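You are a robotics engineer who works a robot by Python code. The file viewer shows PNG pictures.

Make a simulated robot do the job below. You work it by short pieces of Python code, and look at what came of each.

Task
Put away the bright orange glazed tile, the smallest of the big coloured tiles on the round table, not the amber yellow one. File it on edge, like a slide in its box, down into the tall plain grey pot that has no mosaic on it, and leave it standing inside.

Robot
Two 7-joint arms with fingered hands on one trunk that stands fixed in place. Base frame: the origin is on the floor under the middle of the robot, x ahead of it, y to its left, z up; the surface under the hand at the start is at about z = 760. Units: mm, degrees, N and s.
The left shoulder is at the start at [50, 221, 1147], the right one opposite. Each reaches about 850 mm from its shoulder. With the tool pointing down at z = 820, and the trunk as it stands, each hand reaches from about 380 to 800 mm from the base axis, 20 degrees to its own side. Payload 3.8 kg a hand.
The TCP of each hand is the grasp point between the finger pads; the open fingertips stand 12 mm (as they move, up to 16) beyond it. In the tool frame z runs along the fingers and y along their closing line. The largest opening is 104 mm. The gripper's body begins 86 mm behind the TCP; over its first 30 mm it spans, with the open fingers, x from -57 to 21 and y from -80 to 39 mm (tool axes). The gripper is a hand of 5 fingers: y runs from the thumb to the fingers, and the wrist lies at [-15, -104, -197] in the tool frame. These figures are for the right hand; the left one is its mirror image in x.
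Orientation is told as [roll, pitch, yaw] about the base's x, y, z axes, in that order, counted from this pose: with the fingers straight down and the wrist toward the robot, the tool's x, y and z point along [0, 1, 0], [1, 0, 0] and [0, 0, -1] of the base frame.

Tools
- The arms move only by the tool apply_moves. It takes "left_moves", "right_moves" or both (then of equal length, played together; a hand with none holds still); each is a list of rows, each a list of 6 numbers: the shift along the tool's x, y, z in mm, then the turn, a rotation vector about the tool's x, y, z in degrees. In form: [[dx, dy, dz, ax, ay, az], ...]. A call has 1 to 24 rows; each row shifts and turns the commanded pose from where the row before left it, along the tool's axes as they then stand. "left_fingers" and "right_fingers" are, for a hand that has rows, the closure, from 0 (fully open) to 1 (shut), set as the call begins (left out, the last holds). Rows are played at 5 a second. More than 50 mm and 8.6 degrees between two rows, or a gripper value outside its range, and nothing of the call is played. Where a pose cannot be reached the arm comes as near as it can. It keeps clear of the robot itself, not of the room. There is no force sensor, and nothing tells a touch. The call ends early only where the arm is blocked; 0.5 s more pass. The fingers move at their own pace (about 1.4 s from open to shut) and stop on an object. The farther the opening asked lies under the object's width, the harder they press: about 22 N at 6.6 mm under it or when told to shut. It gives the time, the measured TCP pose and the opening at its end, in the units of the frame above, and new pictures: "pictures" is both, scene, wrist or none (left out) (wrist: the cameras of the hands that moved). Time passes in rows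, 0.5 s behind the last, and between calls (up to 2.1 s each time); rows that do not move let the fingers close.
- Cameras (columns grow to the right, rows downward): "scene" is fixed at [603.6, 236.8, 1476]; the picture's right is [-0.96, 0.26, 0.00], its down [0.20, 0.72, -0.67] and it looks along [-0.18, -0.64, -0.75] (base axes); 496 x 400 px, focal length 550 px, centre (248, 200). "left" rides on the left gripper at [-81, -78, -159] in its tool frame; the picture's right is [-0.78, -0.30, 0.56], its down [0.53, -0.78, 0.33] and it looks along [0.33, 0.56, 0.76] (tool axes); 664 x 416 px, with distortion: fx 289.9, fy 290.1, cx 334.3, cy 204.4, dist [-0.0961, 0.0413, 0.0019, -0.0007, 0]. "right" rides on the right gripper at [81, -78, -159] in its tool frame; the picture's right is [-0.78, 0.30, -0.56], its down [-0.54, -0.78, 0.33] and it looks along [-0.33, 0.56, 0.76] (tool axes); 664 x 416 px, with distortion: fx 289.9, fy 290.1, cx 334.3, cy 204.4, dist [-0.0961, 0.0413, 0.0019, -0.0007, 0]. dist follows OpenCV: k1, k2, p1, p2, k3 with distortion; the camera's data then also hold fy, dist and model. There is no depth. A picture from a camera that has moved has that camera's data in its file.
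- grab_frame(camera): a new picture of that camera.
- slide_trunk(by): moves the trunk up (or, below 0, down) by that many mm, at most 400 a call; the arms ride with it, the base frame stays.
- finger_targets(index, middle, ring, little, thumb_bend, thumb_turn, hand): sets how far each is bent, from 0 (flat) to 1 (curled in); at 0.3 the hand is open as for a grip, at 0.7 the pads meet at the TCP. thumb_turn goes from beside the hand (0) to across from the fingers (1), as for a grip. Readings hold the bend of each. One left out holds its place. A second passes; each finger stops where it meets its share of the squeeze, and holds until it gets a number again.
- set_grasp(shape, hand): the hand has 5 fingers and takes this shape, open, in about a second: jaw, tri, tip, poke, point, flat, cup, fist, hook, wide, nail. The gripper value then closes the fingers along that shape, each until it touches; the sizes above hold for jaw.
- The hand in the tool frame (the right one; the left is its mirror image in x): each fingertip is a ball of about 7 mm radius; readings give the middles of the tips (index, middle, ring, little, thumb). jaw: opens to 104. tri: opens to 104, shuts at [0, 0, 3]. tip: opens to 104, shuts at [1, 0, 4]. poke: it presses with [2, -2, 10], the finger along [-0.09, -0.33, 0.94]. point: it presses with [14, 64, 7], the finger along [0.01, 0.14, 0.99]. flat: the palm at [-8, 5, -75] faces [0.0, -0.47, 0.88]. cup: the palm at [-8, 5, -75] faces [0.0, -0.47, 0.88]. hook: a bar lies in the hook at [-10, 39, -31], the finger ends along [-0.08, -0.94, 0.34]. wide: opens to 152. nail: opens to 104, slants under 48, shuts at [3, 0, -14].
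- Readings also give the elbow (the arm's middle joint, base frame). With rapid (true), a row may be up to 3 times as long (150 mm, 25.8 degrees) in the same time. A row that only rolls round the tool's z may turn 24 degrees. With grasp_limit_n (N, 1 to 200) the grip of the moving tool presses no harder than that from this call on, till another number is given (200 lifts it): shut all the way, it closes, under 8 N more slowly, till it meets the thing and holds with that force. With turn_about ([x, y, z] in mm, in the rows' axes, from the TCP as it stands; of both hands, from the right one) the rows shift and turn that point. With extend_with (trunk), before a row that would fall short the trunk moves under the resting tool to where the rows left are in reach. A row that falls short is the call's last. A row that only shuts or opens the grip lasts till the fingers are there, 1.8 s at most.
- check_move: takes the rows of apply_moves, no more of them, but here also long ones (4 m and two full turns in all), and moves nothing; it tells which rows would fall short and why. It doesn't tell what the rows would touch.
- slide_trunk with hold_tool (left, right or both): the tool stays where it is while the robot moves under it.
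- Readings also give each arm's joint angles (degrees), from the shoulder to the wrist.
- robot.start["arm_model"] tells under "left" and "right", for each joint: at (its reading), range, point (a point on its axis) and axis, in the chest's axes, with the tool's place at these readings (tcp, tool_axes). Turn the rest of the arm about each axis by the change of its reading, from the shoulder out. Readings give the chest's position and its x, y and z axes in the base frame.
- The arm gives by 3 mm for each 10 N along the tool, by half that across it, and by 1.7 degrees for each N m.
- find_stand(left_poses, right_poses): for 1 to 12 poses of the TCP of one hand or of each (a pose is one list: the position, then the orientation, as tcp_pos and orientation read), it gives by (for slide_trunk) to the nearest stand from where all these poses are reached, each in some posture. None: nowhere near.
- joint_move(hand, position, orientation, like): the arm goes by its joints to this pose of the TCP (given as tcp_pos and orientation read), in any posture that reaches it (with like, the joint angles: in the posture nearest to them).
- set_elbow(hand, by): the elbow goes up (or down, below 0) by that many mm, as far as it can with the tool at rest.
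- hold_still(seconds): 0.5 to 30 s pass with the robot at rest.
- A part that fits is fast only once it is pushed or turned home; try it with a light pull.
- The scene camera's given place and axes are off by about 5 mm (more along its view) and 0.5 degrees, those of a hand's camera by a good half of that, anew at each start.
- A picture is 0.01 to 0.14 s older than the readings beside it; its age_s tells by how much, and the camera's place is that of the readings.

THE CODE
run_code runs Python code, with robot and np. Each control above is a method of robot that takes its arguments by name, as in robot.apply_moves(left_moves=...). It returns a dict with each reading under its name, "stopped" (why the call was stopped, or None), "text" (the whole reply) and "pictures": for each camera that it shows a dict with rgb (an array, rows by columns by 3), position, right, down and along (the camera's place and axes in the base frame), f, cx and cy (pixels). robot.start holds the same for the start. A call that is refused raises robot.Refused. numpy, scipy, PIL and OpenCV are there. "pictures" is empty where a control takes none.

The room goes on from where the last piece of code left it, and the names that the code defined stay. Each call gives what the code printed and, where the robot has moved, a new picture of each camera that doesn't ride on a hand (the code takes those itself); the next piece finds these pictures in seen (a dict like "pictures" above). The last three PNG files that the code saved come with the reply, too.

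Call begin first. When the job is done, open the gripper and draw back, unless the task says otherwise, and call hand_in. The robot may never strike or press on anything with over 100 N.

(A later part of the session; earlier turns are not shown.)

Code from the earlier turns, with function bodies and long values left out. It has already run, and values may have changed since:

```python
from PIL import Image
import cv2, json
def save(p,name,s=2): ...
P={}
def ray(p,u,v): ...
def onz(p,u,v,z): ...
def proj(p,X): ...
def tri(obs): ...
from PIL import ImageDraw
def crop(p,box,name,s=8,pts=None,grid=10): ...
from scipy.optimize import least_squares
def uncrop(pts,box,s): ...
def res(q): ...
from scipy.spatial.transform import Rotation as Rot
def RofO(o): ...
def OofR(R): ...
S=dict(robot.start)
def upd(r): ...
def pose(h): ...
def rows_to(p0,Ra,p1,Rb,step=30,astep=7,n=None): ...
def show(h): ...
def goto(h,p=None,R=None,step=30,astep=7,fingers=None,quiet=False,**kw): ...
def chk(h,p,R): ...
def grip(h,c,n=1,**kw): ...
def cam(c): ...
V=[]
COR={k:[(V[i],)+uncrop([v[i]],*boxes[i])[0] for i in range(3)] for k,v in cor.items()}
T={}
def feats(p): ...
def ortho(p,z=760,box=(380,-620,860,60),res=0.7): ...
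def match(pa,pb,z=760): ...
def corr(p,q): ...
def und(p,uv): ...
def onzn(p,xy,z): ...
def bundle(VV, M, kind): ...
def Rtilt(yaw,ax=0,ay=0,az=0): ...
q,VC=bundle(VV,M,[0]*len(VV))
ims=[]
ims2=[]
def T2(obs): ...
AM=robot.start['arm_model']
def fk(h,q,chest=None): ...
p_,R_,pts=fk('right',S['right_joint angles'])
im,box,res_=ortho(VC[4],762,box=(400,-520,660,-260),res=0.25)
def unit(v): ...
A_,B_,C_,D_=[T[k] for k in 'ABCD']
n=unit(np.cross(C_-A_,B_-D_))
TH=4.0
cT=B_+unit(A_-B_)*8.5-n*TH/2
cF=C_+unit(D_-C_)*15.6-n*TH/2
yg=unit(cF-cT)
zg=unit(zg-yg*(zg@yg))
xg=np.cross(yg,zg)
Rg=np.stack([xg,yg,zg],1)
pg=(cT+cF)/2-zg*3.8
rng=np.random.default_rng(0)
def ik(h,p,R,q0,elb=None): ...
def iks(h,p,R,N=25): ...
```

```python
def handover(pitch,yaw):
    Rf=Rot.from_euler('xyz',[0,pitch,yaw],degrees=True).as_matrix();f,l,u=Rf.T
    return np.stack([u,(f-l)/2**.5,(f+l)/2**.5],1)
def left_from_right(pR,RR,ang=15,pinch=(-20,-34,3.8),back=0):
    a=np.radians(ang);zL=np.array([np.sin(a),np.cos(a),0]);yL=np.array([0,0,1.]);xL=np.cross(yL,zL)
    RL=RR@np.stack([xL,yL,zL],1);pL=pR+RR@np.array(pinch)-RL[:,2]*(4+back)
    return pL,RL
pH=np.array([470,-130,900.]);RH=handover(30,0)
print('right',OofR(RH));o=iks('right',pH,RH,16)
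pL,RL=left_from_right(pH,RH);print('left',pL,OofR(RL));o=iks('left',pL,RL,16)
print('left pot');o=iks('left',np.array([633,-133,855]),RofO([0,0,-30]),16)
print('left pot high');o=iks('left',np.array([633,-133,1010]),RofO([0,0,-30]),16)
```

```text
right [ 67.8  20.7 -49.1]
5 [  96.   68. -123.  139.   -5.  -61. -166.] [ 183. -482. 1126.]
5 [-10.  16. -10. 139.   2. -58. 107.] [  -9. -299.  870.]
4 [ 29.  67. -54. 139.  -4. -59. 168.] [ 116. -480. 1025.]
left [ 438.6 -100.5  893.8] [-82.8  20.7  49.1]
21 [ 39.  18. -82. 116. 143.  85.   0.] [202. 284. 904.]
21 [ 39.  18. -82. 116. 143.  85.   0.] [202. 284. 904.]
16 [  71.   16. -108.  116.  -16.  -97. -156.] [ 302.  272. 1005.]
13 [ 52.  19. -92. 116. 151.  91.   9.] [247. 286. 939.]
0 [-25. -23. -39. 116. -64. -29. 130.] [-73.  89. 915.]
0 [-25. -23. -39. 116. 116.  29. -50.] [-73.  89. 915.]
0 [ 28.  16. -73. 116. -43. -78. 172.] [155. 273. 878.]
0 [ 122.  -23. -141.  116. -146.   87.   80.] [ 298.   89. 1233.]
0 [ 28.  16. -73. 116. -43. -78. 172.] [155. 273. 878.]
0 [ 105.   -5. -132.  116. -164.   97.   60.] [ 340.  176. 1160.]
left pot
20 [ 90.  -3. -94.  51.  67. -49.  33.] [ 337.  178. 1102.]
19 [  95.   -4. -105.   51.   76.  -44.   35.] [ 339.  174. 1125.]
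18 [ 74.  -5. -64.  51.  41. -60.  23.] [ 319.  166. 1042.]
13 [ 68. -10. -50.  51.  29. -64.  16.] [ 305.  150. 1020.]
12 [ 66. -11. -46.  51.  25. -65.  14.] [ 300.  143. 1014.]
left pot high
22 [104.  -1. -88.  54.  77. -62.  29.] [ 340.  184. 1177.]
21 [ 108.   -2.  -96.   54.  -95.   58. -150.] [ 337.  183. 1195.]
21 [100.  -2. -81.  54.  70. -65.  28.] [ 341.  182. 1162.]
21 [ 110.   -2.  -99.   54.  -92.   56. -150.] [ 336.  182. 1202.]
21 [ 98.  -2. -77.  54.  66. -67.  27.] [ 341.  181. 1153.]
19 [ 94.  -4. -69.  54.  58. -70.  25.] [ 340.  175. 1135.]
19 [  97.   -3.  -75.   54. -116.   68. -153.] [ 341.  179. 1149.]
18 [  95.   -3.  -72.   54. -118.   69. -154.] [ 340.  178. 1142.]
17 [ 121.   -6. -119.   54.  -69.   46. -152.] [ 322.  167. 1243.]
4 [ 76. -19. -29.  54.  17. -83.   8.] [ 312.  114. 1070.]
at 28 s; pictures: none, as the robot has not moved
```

```python
import time
def rodr(a,t):
    K=np.array([[0,-a[2],a[1]],[a[2],0,-a[0]],[-a[1],a[0],0]]);return np.eye(3)+np.sin(t)*K+(1-np.cos(t))*K@K
AX={h:np.array([unit(a) for a in AM[h]['axis']]) for h in AM};PT={h:np.array(AM[h]['point']) for h in AM}
def fkJ(h,q):
    m=AM[h];C=np.array(S['chest axes']).T;R=C.copy();t=np.array(S['chest position'],float);ax=[];pts=[]
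    for i in range(7):
        a=AX[h][i];p=PT[h][i];ax.append(R@a);pts.append(R@p+t)
        Ri=rodr(a,np.radians(q[i]-m['at'][i]));t=R@(p-Ri@p)+t;R=R@Ri
    P_=R@np.array(m['tcp'])+t;ax=np.array(ax);pts=np.array(pts)
    J=np.vstack([np.cross(ax,P_-pts).T/200,ax.T]);return P_,R@np.array(m['tool_axes']).T,J,pts
def ik2(h,p,R,q,it=25):
    lo,hi=np.array(AM[h]['range']).T;q=np.array(q,float)
    for k in range(it):
        a,b,J,pts=fkJ(h,q);e=np.r_[(p-a)/200,cv2.Rodrigues(R@b.T)[0].ravel()]
        Ji=J.T@np.linalg.inv(J@J.T+1e-3*np.eye(6))
        g=(np.exp(-(q-lo)/12)-np.exp(-(hi-q)/12))*0.6 if k<it-4 else np.zeros(7)
        dq=Ji@e+(np.eye(7)-np.linalg.pinv(J)@J)@g
        mx=np.abs(dq).max()
        if mx>0.3:dq*=0.3/mx
        q=np.clip(q+np.degrees(dq),lo,hi)
    a,b,J,pts=fkJ(h,q);e=np.r_[(p-a),np.degrees(cv2.Rodrigues(R@b.T)[0].ravel())*3]
    return q,np.linalg.norm(e),np.min(np.minimum(q-lo,hi-q)),pts
def track(h,q,p0,Ra,p1,Rb,n=8,verbose=False):
    rv=Rot.from_matrix(Ra.T@Rb).as_rotvec();mm=999
    for i in range(1,n+1):
        q,e,m,pts=ik2(h,p0+(p1-p0)*i/n,Ra@Rot.from_rotvec(rv*i/n).as_matrix(),q,12)
        if verbose:print(np.round(q),round(e,1),round(m),np.round(pts[3]),np.round(pts[5]))
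        if e>2:return q,-1
        mm=min(mm,m)
    return q,mm
def handover(pitch,yaw,roll=0):
    Rf=Rot.from_euler('xyz',[roll,pitch,yaw],degrees=True).as_matrix();f,l,u=Rf.T
    return np.stack([u,(f-l)/2**.5,(f+l)/2**.5],1)
pup=pg+[0,0,170]
qR0=ik2('right',pup,Rg,[20,49,-2,78,83,-72,-32])[0];print(qR0)
pPot=np.array([633,-133,1020.]);RPot=RofO([0,0,-20])
qLa=ik2('left',pPot,RPot,[108,-2,-96,54,-95,58,-150])[0];qLb=ik2('left',pPot,RPot,[104,-1,-88,54,77,-62,29])[0];print(qLa,qLb)
t0=time.time();out=[]
while time.time()-t0<40:
    pH=np.array([rng.uniform(480,700),rng.uniform(-300,100),rng.uniform(950,1100)]);ang=(rng.uniform(0,70),rng.uniform(-50,50),rng.uniform(-60,60))
    RH=handover(*ang);qr,mr=track('right',qR0,pup,Rg,pH,RH,5)
    if mr<12:continue
    pL,RL=left_from_right(pH,RH)
    for nm,q0 in (('a',qLa),('b',qLb)):
        ql,ml=track('left',q0,pPot,RPot,pL,RL,6)
        if ml>5: out.append((min(mr,ml),nm,pH,ang,qr,ql))
out.sort(key=lambda t:-t[0]);print(len(out))
for o in out[:25]:print(round(o[0]),o[1],np.round(o[2]),np.round(o[3]),np.round(o[4]),np.round(o[5]))
```

```text
[ 32.   67.5  -8.   88.6  97.9 -77.4 -17. ]
[ 108.9   -3.4  -94.8   53.3 -101.8   63.  -138.2] [105.8  -3.3 -89.3  53.3  72.7 -65.7  41.1]
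184
30 a [681.  25. 963.] [60. 29. -4.] [ 82.  11. -57.  54.  64. -74.  90.] [ 105.   20. -103.   91. -126.   82.   28.]
28 a [ 553.  -57. 1029.] [67. 31. 29.] [ 77.  41. -53. 104.  74. -87. 142.] [ 121.   22.  -99.  106. -102.   85.    3.]
27 a [664. -10. 960.] [ 63.  33. -19.] [ 85.  13. -60.  51.  71. -78.  68.] [ 106.    6. -105.   81. -119.   88.   49.]
27 a [ 595.   83. 1057.] [64. 44. 36.] [ 87.  17. -60.  80.  74. -82. 137.] [ 125.   38. -102.  108. -103.   88.   -7.]
27 a [ 595.   -3. 1030.] [ 57.   6. -45.] [ 91.  24. -67.  85.  64. -88.  92.] [ 114.   20. -103.  110. -124.   88.   66.]
26 b [ 676.  -87. 1020.] [52. -5. 16.] [ 64.  22. -39.  92.  31. -88. 146.] [ 89.  24. -76.  89.  46. -67. 144.]
26 a [ 676.  -87. 1020.] [52. -5. 16.] [ 64.  22. -39.  92.  31. -88. 146.] [ 102.   25.  -92.   89. -125.   59.  -29.]
26 a [ 622. -138. 1088.] [48. 17. 25.] [ 66.  45. -37. 104.  61. -78. 137.] [ 118.    9.  -97.   90. -121.   81.   -7.]
26 a [ 602. -145. 1063.] [48. 19. 33.] [ 57.  47. -32. 111.  59. -76. 144.] [ 118.    8.  -98.   93. -120.   82.  -10.]
26 a [ 511.  -71. 1066.] [60. 36. 31.] [ 71.  49. -45. 116.  78. -84. 141.] [ 133.   14. -102.  110.  -96.   89.   14.]
26 a [ 576.  -66. 1010.] [ 63.   5. -49.] [ 90.  33. -67.  89.  70. -89.  86.] [ 114.    7. -102.  100. -116.   88.   70.]
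25 a [689. -87. 971.] [53. 28. 28.] [ 66.  30. -43.  78.  60. -69. 118.] [ 106.    8. -102.   78. -126.   77.   -7.]
25 b [ 686.  -26. 1005.] [64. 33. 43.] [ 78.  21. -51.  70.  63. -79. 136.] [103.  18. -87.  76.  64. -82. 146.]
25 a [ 686.  -26. 1005.] [64. 33. 43.] [ 78.  21. -51.  70.  63. -79. 136.] [ 110.   18.  -96.   76. -109.   77.  -32.]
25 b [ 659. -189. 1056.] [38. -6. 19.] [ 49.  34. -24. 108.  27. -79. 142.] [ 83.   9. -71.  86.  23. -68. 146.]
24 b [ 694. -123. 1011.] [41. 19. 48.] [ 50.  28. -27.  94.  41. -64. 146.] [ 98.   7. -86.  75.  38. -76. 137.]
24 a [ 694. -123. 1011.] [41. 19. 48.] [ 50.  28. -27.  94.  41. -64. 146.] [ 109.    7. -101.   75. -129.   69.  -35.]
24 a [ 502.  -79. 1043.] [ 57.   8. -36.] [ 84.  47. -59. 115.  70. -91. 106.] [ 125.    5. -104.  115. -111.   91.   75.]
24 b [ 620. -237. 1009.] [35. -0. 38.] [ 25.  30.  -5. 117.  25. -68. 145.] [ 88.   2. -82.  84.  22. -72. 141.]
24 a [ 665. -205.  968.] [ 55. -27. -39.] [ 73.  36. -50.  84.  42. -90. 108.] [  94.    5.  -96.   78. -136.   55.   22.]
23 a [ 659. -189. 1056.] [38. -6. 19.] [ 49.  34. -24. 108.  27. -79. 142.] [ 108.   11.  -99.   86. -141.   57.  -13.]
23 a [ 620. -237. 1009.] [35. -0. 38.] [ 25.  30.  -5. 117.  25. -68. 145.] [ 110.    1. -105.   84. -141.   62.  -21.]
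23 a [ 532.   48. 1003.] [65. 43. 36.] [ 73.  28. -56. 102.  67. -84. 144.] [ 122.   38. -104.  121. -105.   88.    7.]
23 a [ 596. -144. 1004.] [66. 36. 45.] [ 68.  47. -45.  97.  76. -83. 136.] [ 114.    4.  -98.   80. -104.   84.  -15.]
23 b [622.  64. 994.] [ 30.   7. -17.] [ 56.  14. -48.  99.  11. -73. 116.] [ 14.   3. -25. 120. -30. -58. 149.]
at 28 s; pictures: none, as the robot has not moved
```

```python
for u,v in [(668,640),(668,800),(697,340),(700,220)]: print('floor/wall',onz(VC[3],u/2,v/2,0))
pa=np.array([500,-400,1030.]);Ra=RofO([10,0,-10])
qa,m=track('right',np.array(S['right_joint angles']),*pose('right'),pa,Ra);print(qa,m)
pb=np.array([500,-400,1000.]);qb=ik2('right',pb,Rg,qR0)[0];print(qb)
for s in np.linspace(0,1,9):
    a,b,J,pts=fkJ('right',qa+(qb-qa)*s);print(np.round(a),'cam',np.round(a+b@[81,-78,-159]),'elb',np.round(pts[3]))
```

```text
floor/wall [  78.8 -895.1    0. ]
floor/wall [-144.6 -709.5    0. ]
floor/wall [  586.2 -1436.9     0. ]
floor/wall [  891.8 -1720.5     0. ]
[  45.3   90.6  -25.   110.1  -97.    64.8 -144.9] 25.69071642436964
[ 43.1  73.6 -17.   87.2 104.4 -78.9 -15.8]
[ 500. -400. 1030.] cam [ 432. -335. 1201.] elb [  77. -514. 1156.]
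[ 535. -310. 1103.] cam [ 452. -365. 1271.] elb [  83. -513. 1147.]
[ 567. -299. 1214.] cam [ 468. -442. 1302.] elb [  90. -512. 1139.]
[ 599. -372. 1295.] cam [ 478. -523. 1271.] elb [  96. -511. 1131.]
[ 624. -482. 1295.] cam [ 477. -560. 1193.] elb [ 102. -509. 1122.]
[ 633. -562. 1212.] cam [ 464. -535. 1120.] elb [ 108. -507. 1114.]
[ 616. -566. 1096.] cam [ 443. -475. 1095.] elb [ 114. -505. 1105.]
[ 569. -496. 1012.] cam [ 426. -424. 1123.] elb [ 120. -502. 1097.]
[ 500. -400. 1000.] cam [ 419. -412. 1177.] elb [ 125. -499. 1089.]
at 28 s; pictures: none, as the robot has not moved
```

```python
goto('right',pa,Ra)
r=upd(robot.joint_move(hand='right',position=pb.tolist(),orientation=OofR(Rg).tolist(),like=qb.tolist()));show('right')
save(cam('right'),'a.png',2)
```

```text
right t 30.3 pos [500.2, -401.5, 1027.8] ori [10.0, -0.3, -9.9] w 83.0 J [31.8, 93.2, -13.3, 110.3, -95.2, 62.0, -144.9] elb [73.9, -511.2, 1168.3]
right t 34.9 pos [499.9, -400.6, 999.8] ori [19.2, 0.0, 26.2] w 83.0 J [42.5, 73.0, -15.8, 87.0, 103.8, -79.7, -15.6] elb [125.6, -498.9, 1085.7]
at 35 s; pictures: scene, a.png
```

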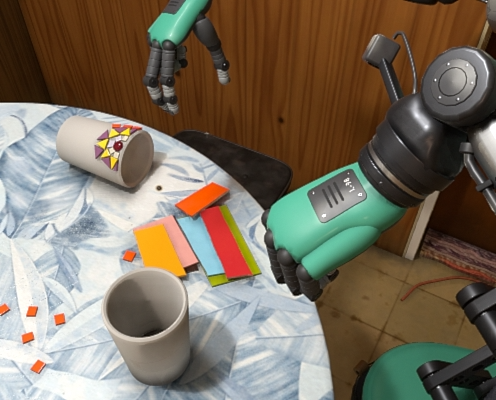

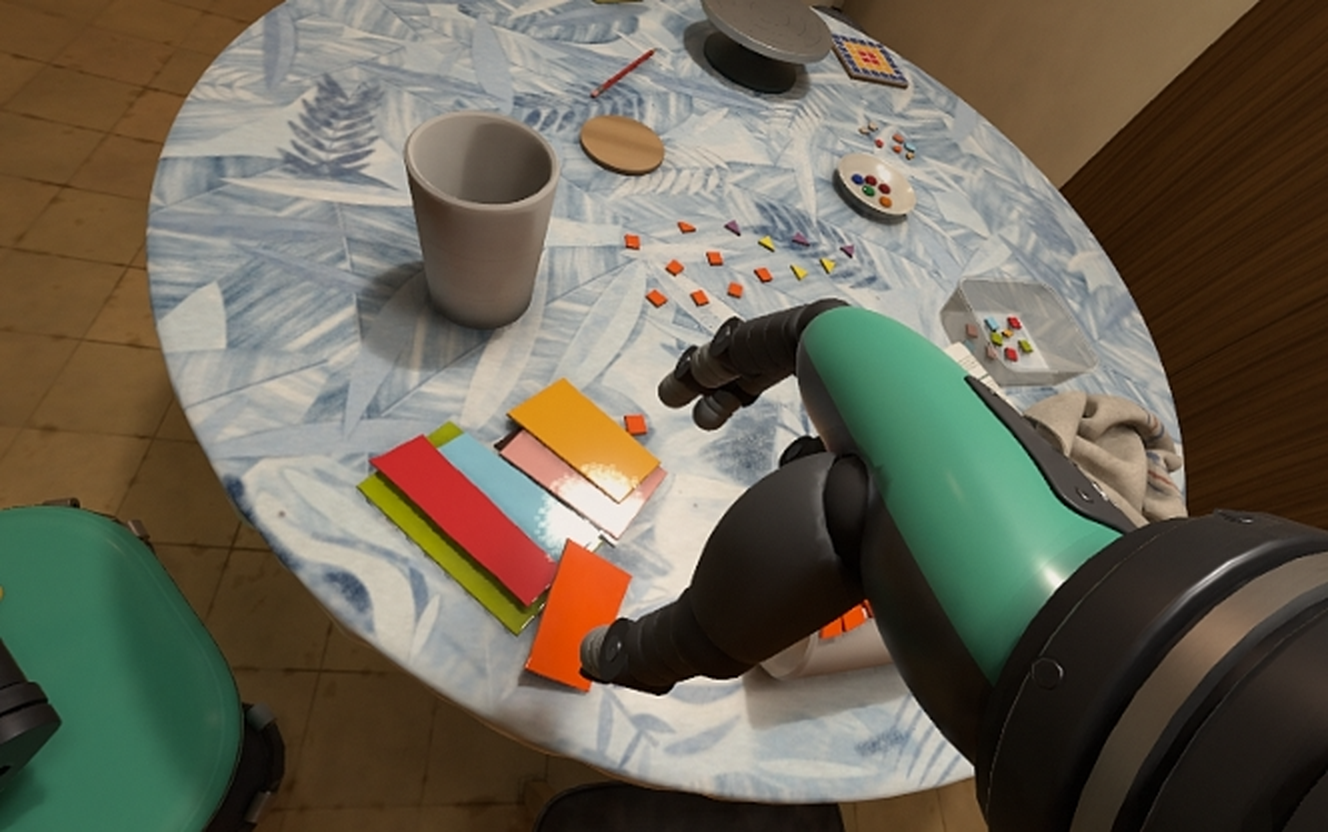

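```python
VR_extra=[cam('right')]
L=[P['left']]
goto('left',[640,-30,990],RofO([0,0,0]));L.append(cam('left'));save(L[-1],'a.png',2)
R_=RofO([0,-10,-20]);pc=np.array([622,-128,1100.]);p_=pc-R_@[-81,-78,-159];print(p_)
chk('left',p_,R_)
```

```text
left t 36.6 pos [638.3, -27.7, 987.8] ori [-0.1, 0.1, 0.0] w 0.0 J [96.2, 11.5, -80.5, 71.3, -126.4, 79.0, -119.9] elb [341.3, 252.3, 1142.3]
[747.8 -87.6 957. ]
left hand would fall short: row 12 (row 12: the arm is stretched; short by 4.0 mm and 1.0 degrees; the last pose is in reach with the trunk moved by -50.0 mm; with extend_with the robot looks for a place from which the rows are in reach)
left fingertips at the last pose, as now bent (base frame): [[749.0, -92.0, 956.0], [739.0, -76.0, 1016.0], [742.0, -61.0, 1022.0], [745.0, -49.0, 1027.0], [745.0, -84.0, 956.0]]
at 37 s; pictures: scene, a.png
```

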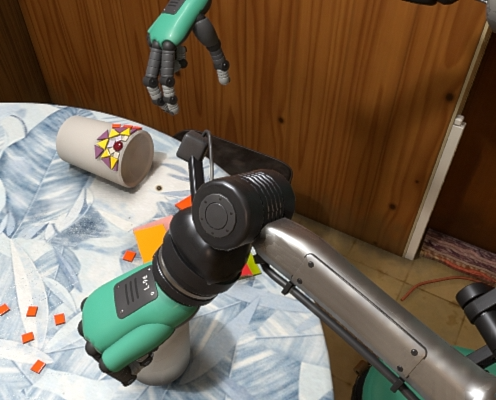

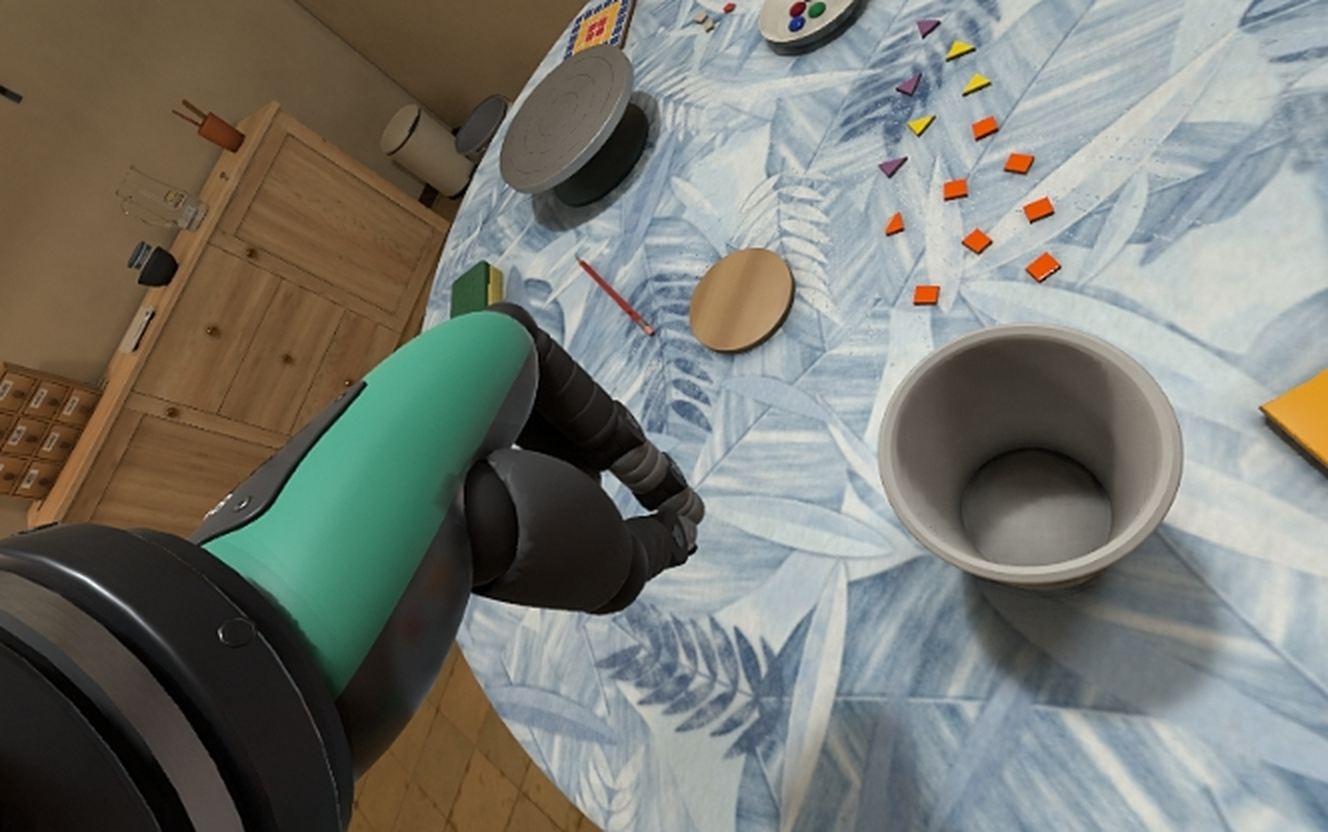

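```python
grip('left',0.95)
goto('left',[700,-70,970],RofO([0,10,-10]));L.append(cam('left'));save(L[-1],'a.png',2)
goto('left',[660,-10,990],RofO([-20,0,-10]));L.append(cam('left'));save(L[-1],'b.png',2)
goto('left',[640,-110,990],RofO([10,15,-25]));L.append(cam('left'));save(L[-1],'c.png',2)
```

```text
left w 4.9 bend [0.67, 0.93, 0.96, 0.96, 0.68, 1.0] tips [[-1.5, 10.6, 4.4], [10.1, -3.7, -46.8], [25.2, -6.7, -56.0], [37.1, -8.6, -61.3], [1.1, -10.1, 2.9]]
left t 39.2 pos [689.3, -61.7, 972.9] ori [0.1, 8.1, -8.2] w 4.9 J [99.9, -19.7, -69.0, 9.9, -120.7, 68.3, -157.7] elb [316.9, 97.5, 1168.5]
left t 40.8 pos [659.8, -11.8, 990.4] ori [-19.8, 0.0, -9.9] w 4.9 J [84.6, 20.2, -64.3, 71.9, -118.0, 64.9, -136.2] elb [328.2, 298.1, 1095.3]
left t 42.4 pos [639.1, -103.4, 990.0] ori [8.2, 13.8, -24.7] w 4.9 J [102.4, -22.4, -77.5, 15.5, -111.4, 75.6, -169.7] elb [305.8, 82.4, 1173.2]
at 42 s; pictures: scene, a.png, b.png, c.png
```

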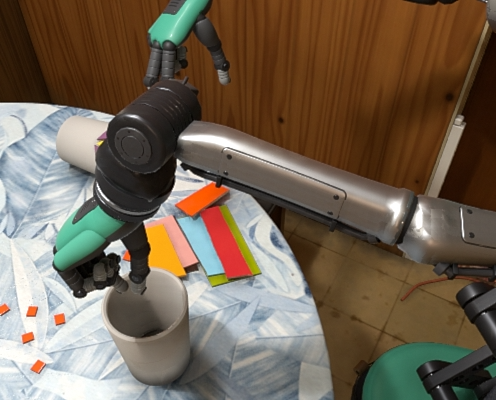

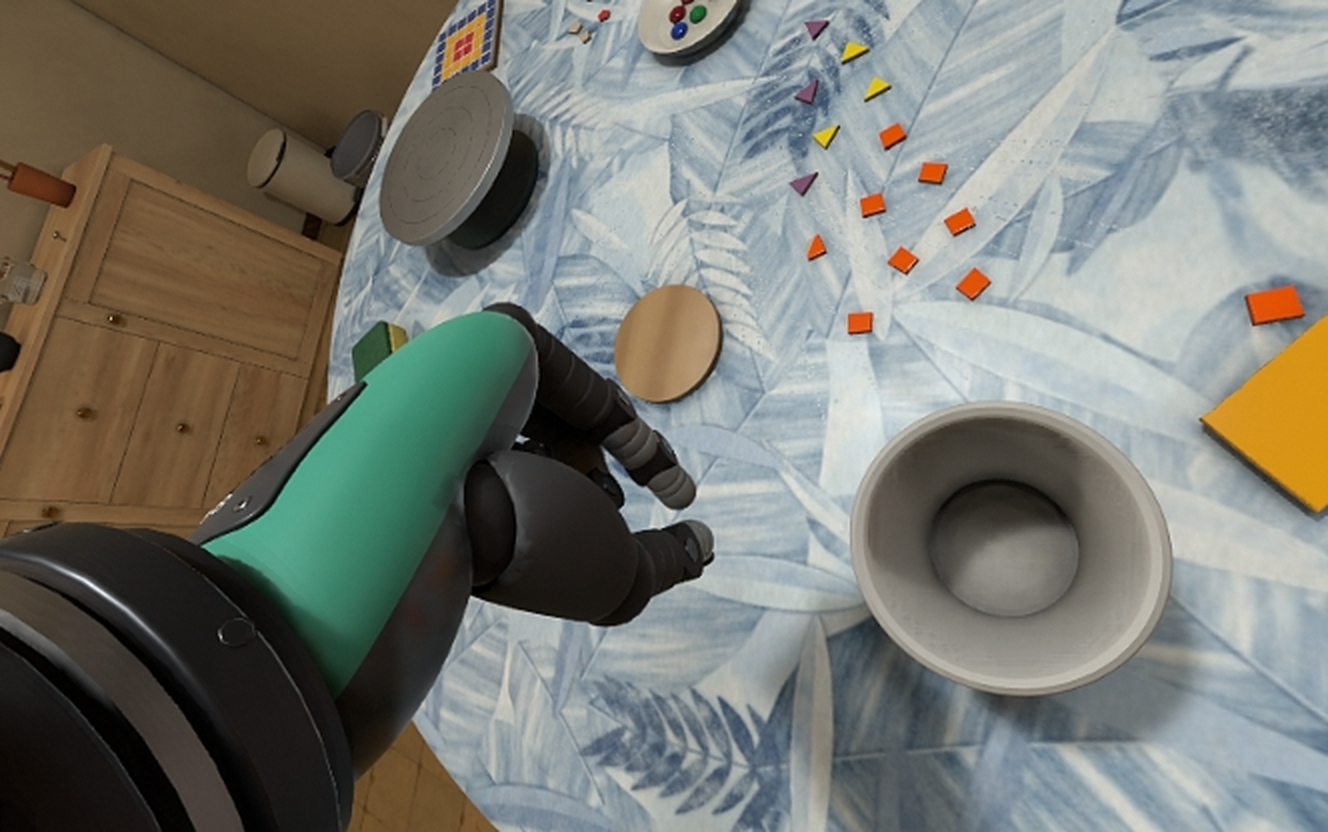

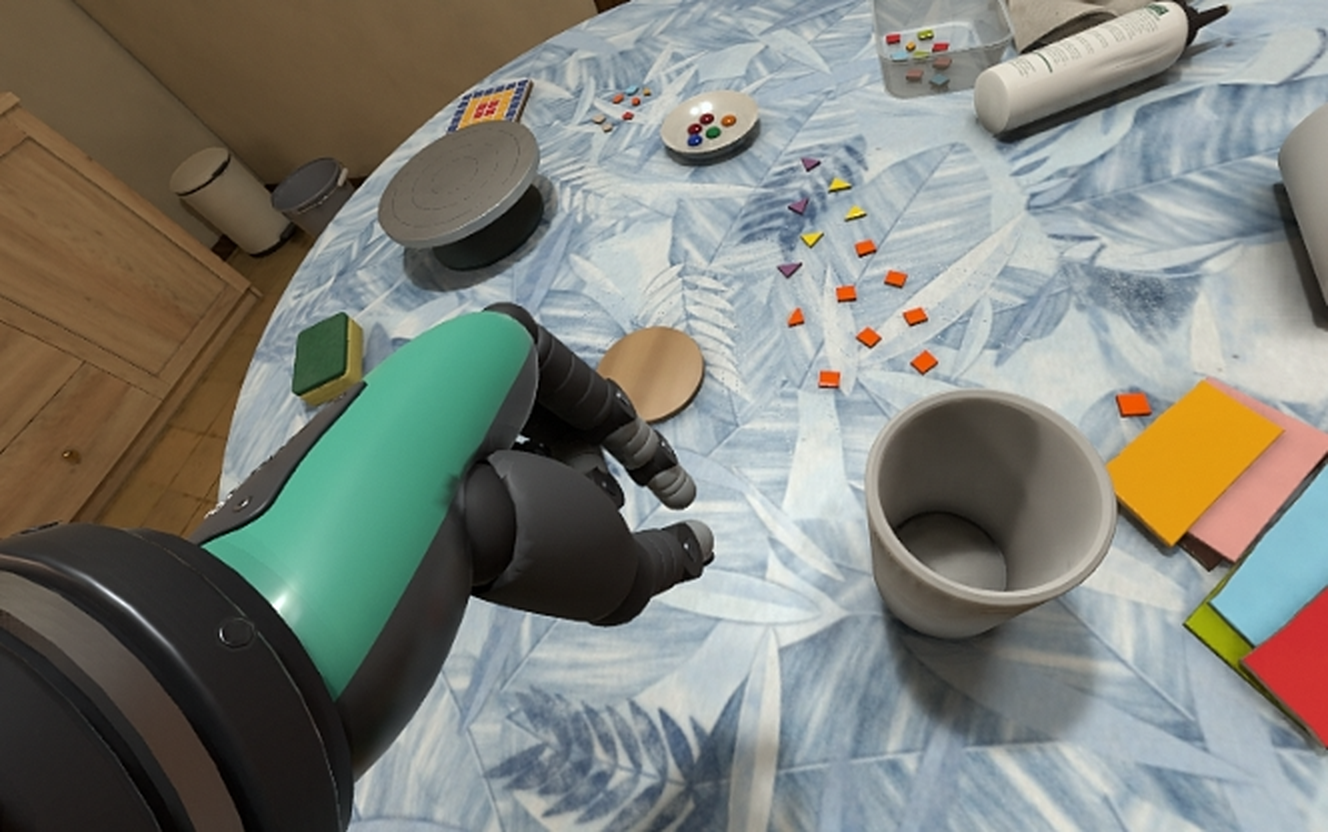

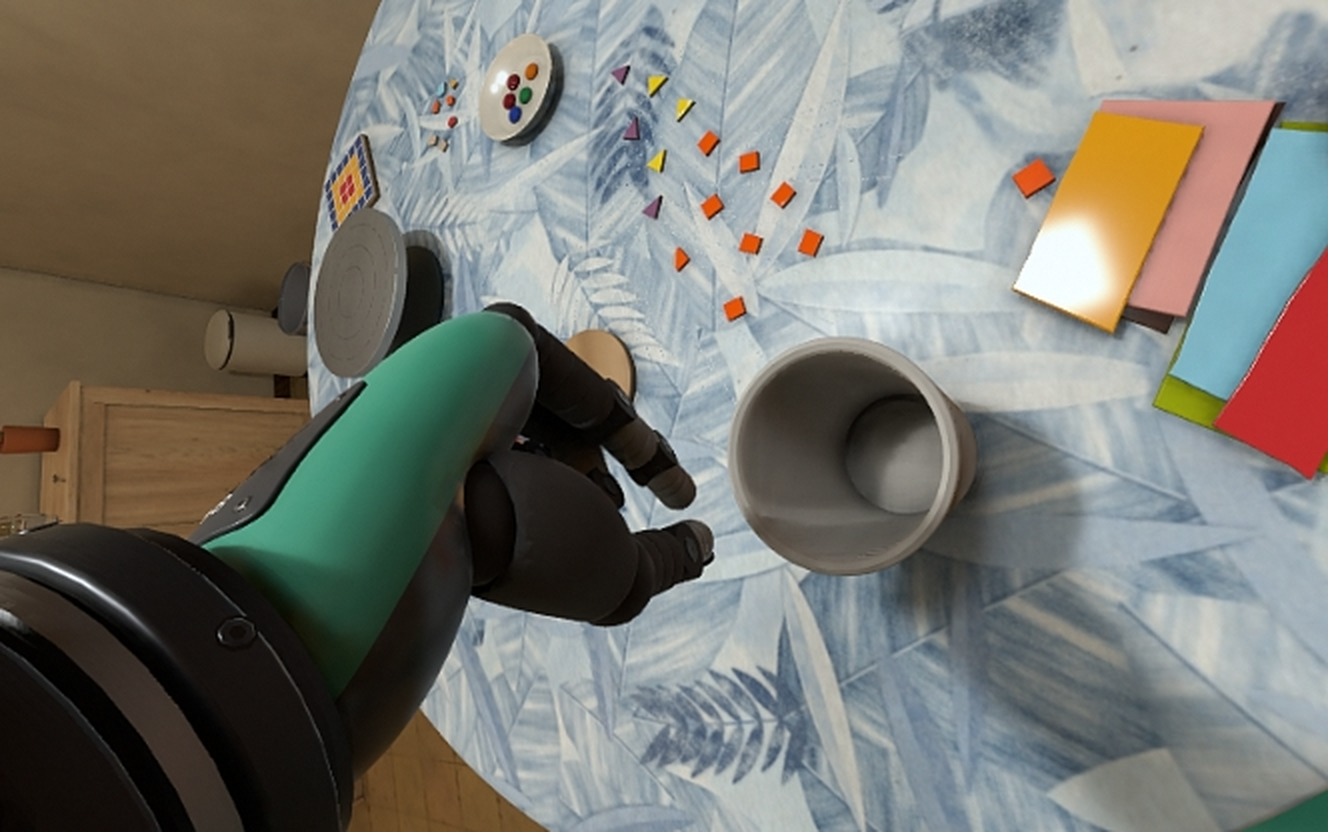

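```python
goto('left',[560,40,1000],RofO([0,0,0]))
VV=[P['right']]+V+VR_extra+L+[P['scene']];kind=[0]*(len(V)+2)+[1]*len(L)+[2]
M={}
for i in range(len(VV)):
    for j in range(i+1,len(VV)):
        m=match(VV[i],VV[j],761.5);M[i,j]=m[::max(1,len(m)//40)]
q,VC=bundle(VV,M,kind);ZT=q[0];QR=q[1:7];QL=q[7:13];QS=q[13:19]+q[-6:]
for k in COR:
    X,e=tri([(VC[i+1],)+COR[k][i][1:] for i in range(3)]);T[k]=X;print(k,X,e)
LC=VC[len(V)+2:-1]
crop(LC[1],(430,150,605,305),'a.png',6);crop(LC[2],(415,190,600,355),'b.png',6);crop(LC[4],(355,160,500,295),'c.png',7)
```

```text
left t 44.5 pos [558.6, 38.6, 1000.5] ori [0.2, -0.1, 0.1] w 4.9 J [103.8, 32.1, -88.0, 101.6, -119.4, 81.2, -108.5] elb [313.8, 351.5, 1172.9]
z 760.200688239718 mounts [[-0.35, 0.84, -3.81, -0.34, 0.16, -0.17], [2.1, 1.05, -0.58, 0.1, 0.19, 0.24], [1.12, -6.17, -2.82, -0.05, 0.14, 0.03]] med res 0.1787288749720517
[[0.15, 0.08, 0.27, 0.02, 0.04, -0.01], [0.47, 0.04, -0.52, -0.01, 0.05, -0.06], [0.12, 0.05, -0.97, 0.05, -0.12, 0.08], [-0.45, -0.11, 0.6, -0.04, 0.01, -0.13], [-0.1, -0.37, 1.28, 0.08, 0.1, 0.02], [-0.2, 0.22, 0.33, -0.08, 0.02, -0.02], [0.01, 0.01, -0.65, -0.05, -0.07, 0.1], [-0.01, 0.08, -0.39, 0.01, -0.01, 0.0], [0.49, -0.29, 0.81, -0.04, -0.04, 0.09], [-0.4, -0.02, -0.29, 0.02, 0.01, 0.01], [-0.28, 0.0, -0.71, 0.04, 0.08, -0.1], [0.18, -0.35, 0.22, 0.01, -0.04, -0.06], [0.03, 0.67, -0.04, -0.02, 0.0, 0.06], [0.01, -0.06, -0.03, -0.0, 0.01, 0.0]]
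A [ 480.9 -441.   765.3] [0.1, 0.3, 0.1]
B [ 459.  -401.7  780.6] [0.1, 0.1, 0.0]
C [ 534.6 -357.2  782.9] [0.1, 0.2, 0.2]
D [ 556.3 -406.2  764.4] [0.1, 0.2, 0.2]
at 44 s; pictures: scene, a.png, b.png, c.png
```

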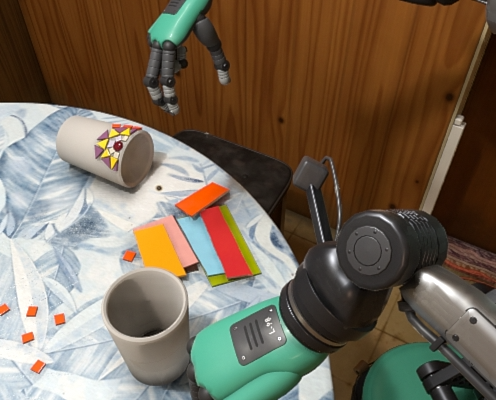

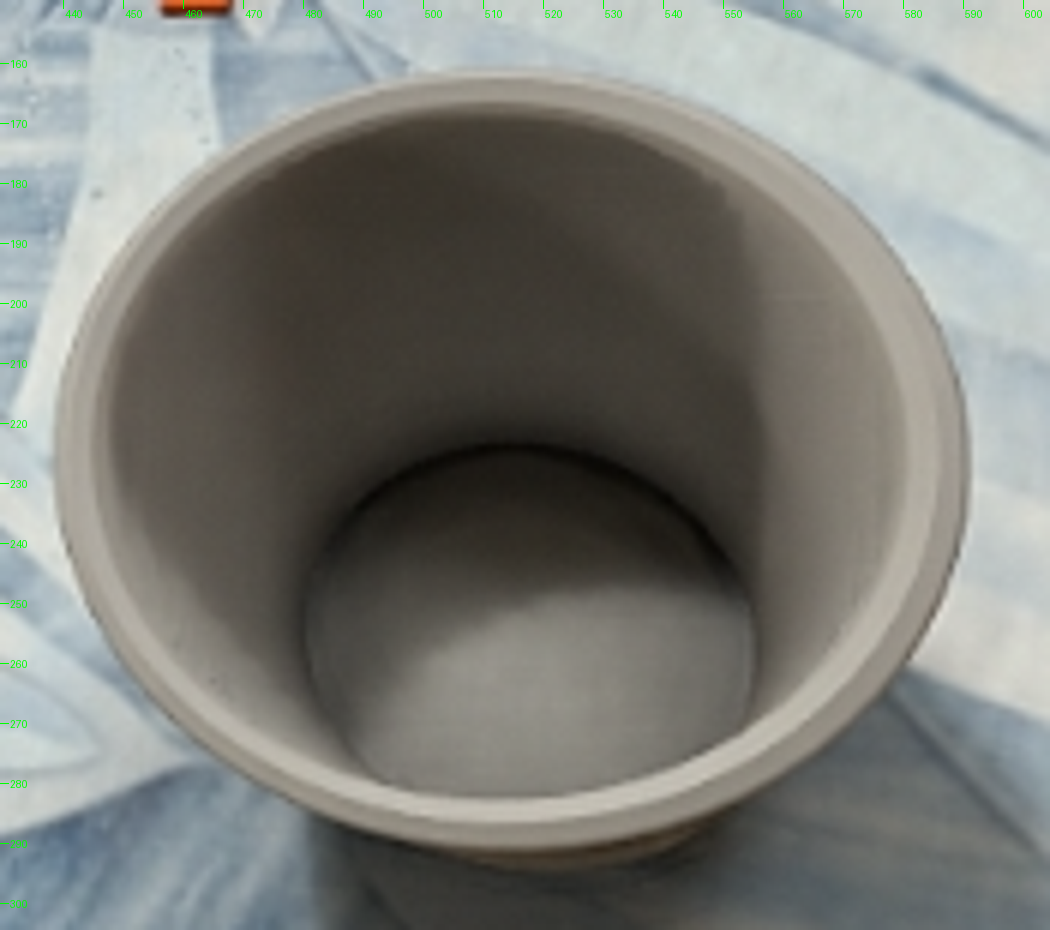

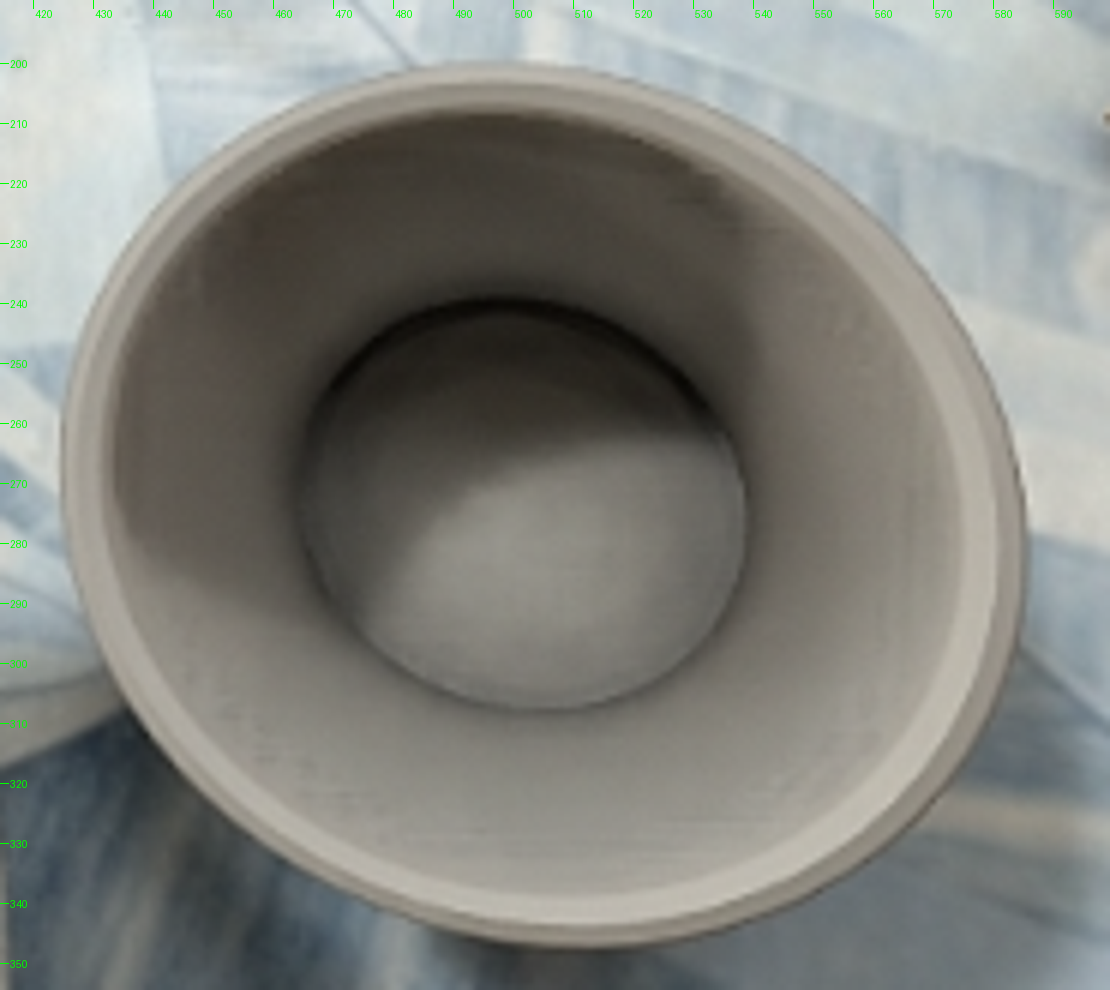

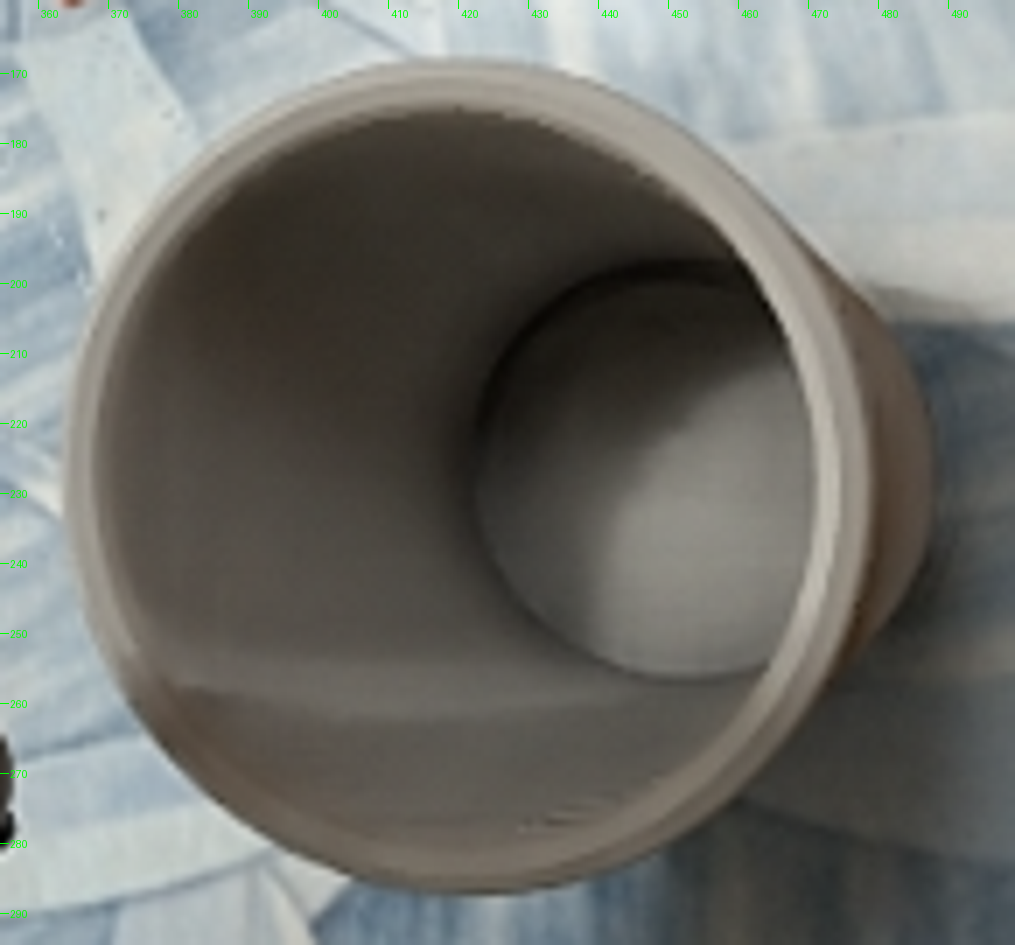

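```python
def fitc(obs,x0):
    def res(q):
        r=[]
        for p,pts in obs:
            for u,v in pts:
                X=onz(p,u,v,q[2]); r.append(np.hypot(X[0]-q[0],X[1]-q[1])-q[3])
        return r
    s=least_squares(res,x0);print(s.x,np.round(s.fun,1));return s.x
b1=((430,150),6);b2=((415,190),6);b4=((355,160),7)
rim=fitc([(LC[1],uncrop([(110,440),(500,113),(905,450),(500,798),(780,220),(780,700),(230,700)],*b1)),(LC[2],uncrop([(114,450),(490,114),(962,540),(570,897),(820,255),(250,770)],*b2)),(LC[4],uncrop([(96,460),(440,108),(815,480),(720,225),(770,660),(460,845)],*b4))],[633,-133,900,45])
outer=fitc([(LC[1],uncrop([(55,450),(510,68),(971,470),(520,847)],*b1)),(LC[2],uncrop([(62,450),(500,62),(1027,545),(585,947)],*b2)),(LC[4],uncrop([(63,470),(455,57),(872,480),(480,895)],*b4))],[633,-133,900,50])
floor=fitc([(LC[1],uncrop([(305,625),(515,445),(755,650),(360,505),(690,520),(350,750)],*b1)),(LC[2],uncrop([(299,490),(505,298),(748,520),(540,710),(370,640),(690,650),(680,370)],*b2)),(LC[4],uncrop([(476,470),(670,260),(680,678),(530,615),(530,320)],*b4))],[633,-133,770,38])
```

```text
[ 627.9 -135.4  904.9   45.5] [-1.  -0.5  0.2  0.2 -0.8 -0.2 -0.3 -0.1  0.2  0.2  0.5 -0.9  0.2  1.2
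  0.7 -0.   0.8 -0.3 -0.3]
[ 628.8 -135.4  903.2   52.1] [ 0.1 -0.2  0.1 -0.1 -0.  -0.1 -0.   0.2 -0.1  0.3 -0.1 -0. ]
[ 628.5 -135.   766.1   38.1] [ 0.1 -0.   0.1 -0.2 -0.7 -0.  -0.1 -0.   0.4 -0.  -0.4 -0.3  0.3 -0.6
  0.1 -0.   1.   0.4]
at 44 s; pictures: none, as the robot has not moved
```

```python
SC=VC[-1];bg=cam('scene')
pv=np.array([600,-40,1130.]);v=unit(pv-[40,0,0]-SC['position'])
def Rview(phi):
    z=unit(np.array([1,0,0])-v*v[0]);y=-v;x=np.cross(y,z)
    return np.stack([x,y,z],1)@Rot.from_rotvec([0,0,np.radians(phi)]).as_matrix()
q0=np.array(S['left_joint angles'])
for phi in [-90,-45,0,45,90]:
    qq,m=track('left',q0,*pose('left'),pv,Rview(phi),10);print(phi,np.round(qq),round(m),'cam',np.round(pv+Rview(phi)@[-81,-78,-159]),'wrist',np.round(pv+Rview(phi)@[15,-104,-197]))
    chk('left',pv,Rview(phi))
```

```text
-90 [ 130.   -2. -113.   87. -116.   95.   53.] 20 cam [ 449.  -43. 1253.] wrist [ 402. -120. 1197.]
every row is in reach
left fingertips at the last pose, as now bent (base frame): [[606.0, -31.0, 1125.0], [554.0, -44.0, 1129.0], [543.0, -57.0, 1119.0], [536.0, -65.0, 1111.0], [605.0, -47.0, 1136.0]]
-45 [ 130.  -12. -125.   87. -129.  106.   26.] 9 cam [ 442. -118. 1212.] wrist [ 396. -130. 1117.]
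every row is in reach
left fingertips at the last pose, as now bent (base frame): [[606.0, -29.0, 1132.0], [554.0, -38.0, 1125.0], [544.0, -40.0, 1109.0], [537.0, -39.0, 1097.0], [604.0, -49.0, 1129.0]]
0 [ 132.  -13. -138.   94. -150.  109.   -3.] 6 cam [ 434. -143. 1130.] wrist [ 394.  -81. 1054.]
every row is in reach
left fingertips at the last pose, as now bent (base frame): [[606.0, -34.0, 1138.0], [554.0, -31.0, 1126.0], [545.0, -21.0, 1113.0], [539.0, -11.0, 1106.0], [604.0, -45.0, 1122.0]]
45 [ 144.  -11. -147.  110. -164.   93.  -29.] -1 cam [ 431. -101. 1055.] wrist [ 398.   -1. 1043.]
left hand would fall short: row 11, 12 (row 11: joint 3, 5 at its end (1 is at the shoulder); short by 9.0 mm and 6.0 degrees; another posture of the arm reaches the last pose; with extend_with the robot looks for a place from which the rows are in reach)
left fingertips at the last pose, as now bent (base frame): [[606.0, -41.0, 1140.0], [555.0, -27.0, 1132.0], [547.0, -10.0, 1130.0], [542.0, 2.0, 1131.0], [604.0, -38.0, 1120.0]]
90 [ 143.   15. -136.  118. -164.   66.  -79.] -1 cam [ 434.  -19. 1030.] wrist [ 405.   62. 1092.]
left hand would fall short: row 9, 10, 11, 12 (row 9: joint 3, 5 at its end (1 is at the shoulder); short by 10.0 mm and 7.0 degrees; another posture of the arm reaches the last pose; with extend_with the robot looks for a place from which the rows are in reach)
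left fingertips at the last pose, as now bent (base frame): [[606.0, -47.0, 1135.0], [556.0, -28.0, 1139.0], [548.0, -15.0, 1150.0], [543.0, -6.0, 1159.0], [605.0, -31.0, 1124.0]]
at 44 s; pictures: scene
```

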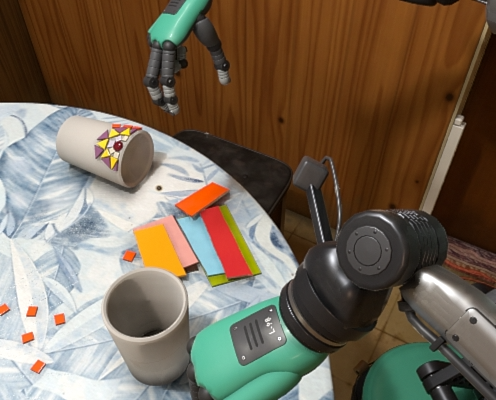

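```python
HV=[]
goto('left',[560,20,1080],RofO([0,-30,0]))
for phi in [0,-45,-90]:
    goto('left',pv,Rview(phi));p=corr(cam('scene'),QS);HV.append((p,pose('left'),np.array(S['left_fingertips'])))
def gridview(hv,name,ax,s=5):
    p,(p0,R),tips=hv
    c=proj(p,p0+R@[10,0,-50])[0].astype(int);box=(c[0]-110,c[1]-95,c[0]+110,c[1]+95)
    im=Image.fromarray(p['rgb']).crop(box).resize((220*s,190*s),Image.BICUBIC);d=ImageDraw.Draw(im)
    def pp(X): return [tuple((u-np.array(box[:2])+.5)*s) for u in proj(p,p0+np.atleast_2d(X)@R.T)]
    e=np.array(ax,float)
    for z in range(-100,21,10):
        d.line(pp([e*-60+[0,0,z],e*60+[0,0,z]]),fill=(255,255,0) if z%50==0 else (0,200,255),width=1);d.text(pp(e*64+[0,0,z])[0],str(z),fill=(255,0,0))
    for a in range(-60,61,10):
        d.line(pp([e*a+[0,0,-100],e*a+[0,0,20]]),fill=(255,255,0) if a==0 else (0,200,255),width=1);d.text(pp(e*a+[0,0,28])[0],str(a),fill=(255,0,0))
    for a,b in pp(tips): d.ellipse([a-3,b-3,a+3,b+3],fill=(255,0,255))
    im.save(name)
gridview(HV[0],'a.png',[1,0,0]);gridview(HV[1],'b.png',[.707,-.707,0]);gridview(HV[2],'c.png',[0,1,0])
```

```text
left t 45.9 pos [561.5, 20.3, 1076.8] ori [-0.2, -29.9, 0.0] w 4.9 J [108.8, 33.7, -91.3, 117.4, -146.9, 84.1, -92.4] elb [304.0, 358.3, 1190.5]
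left t 48.4 pos [600.8, -39.3, 1133.3] ori [-83.4, -51.6, 81.7] w 4.9 J [121.9, -5.2, -129.7, 93.4, -165.0, 112.9, -13.1] elb [321.4, 168.9, 1252.3]
left t 50.3 pos [598.2, -39.0, 1129.8] ori [-85.9, -7.2, 86.5] w 4.9 J [112.8, -3.9, -111.5, 85.4, -153.0, 115.3, 13.9] elb [330.5, 178.0, 1219.6]
left t 52.2 pos [601.6, -41.8, 1129.6] ori [-84.3, 38.0, 90.1] w 4.9 J [115.7, 1.1, -100.8, 86.1, -131.8, 103.9, 46.6] elb [330.3, 195.6, 1234.6]
at 52 s; pictures: scene, a.png, b.png, c.png
```

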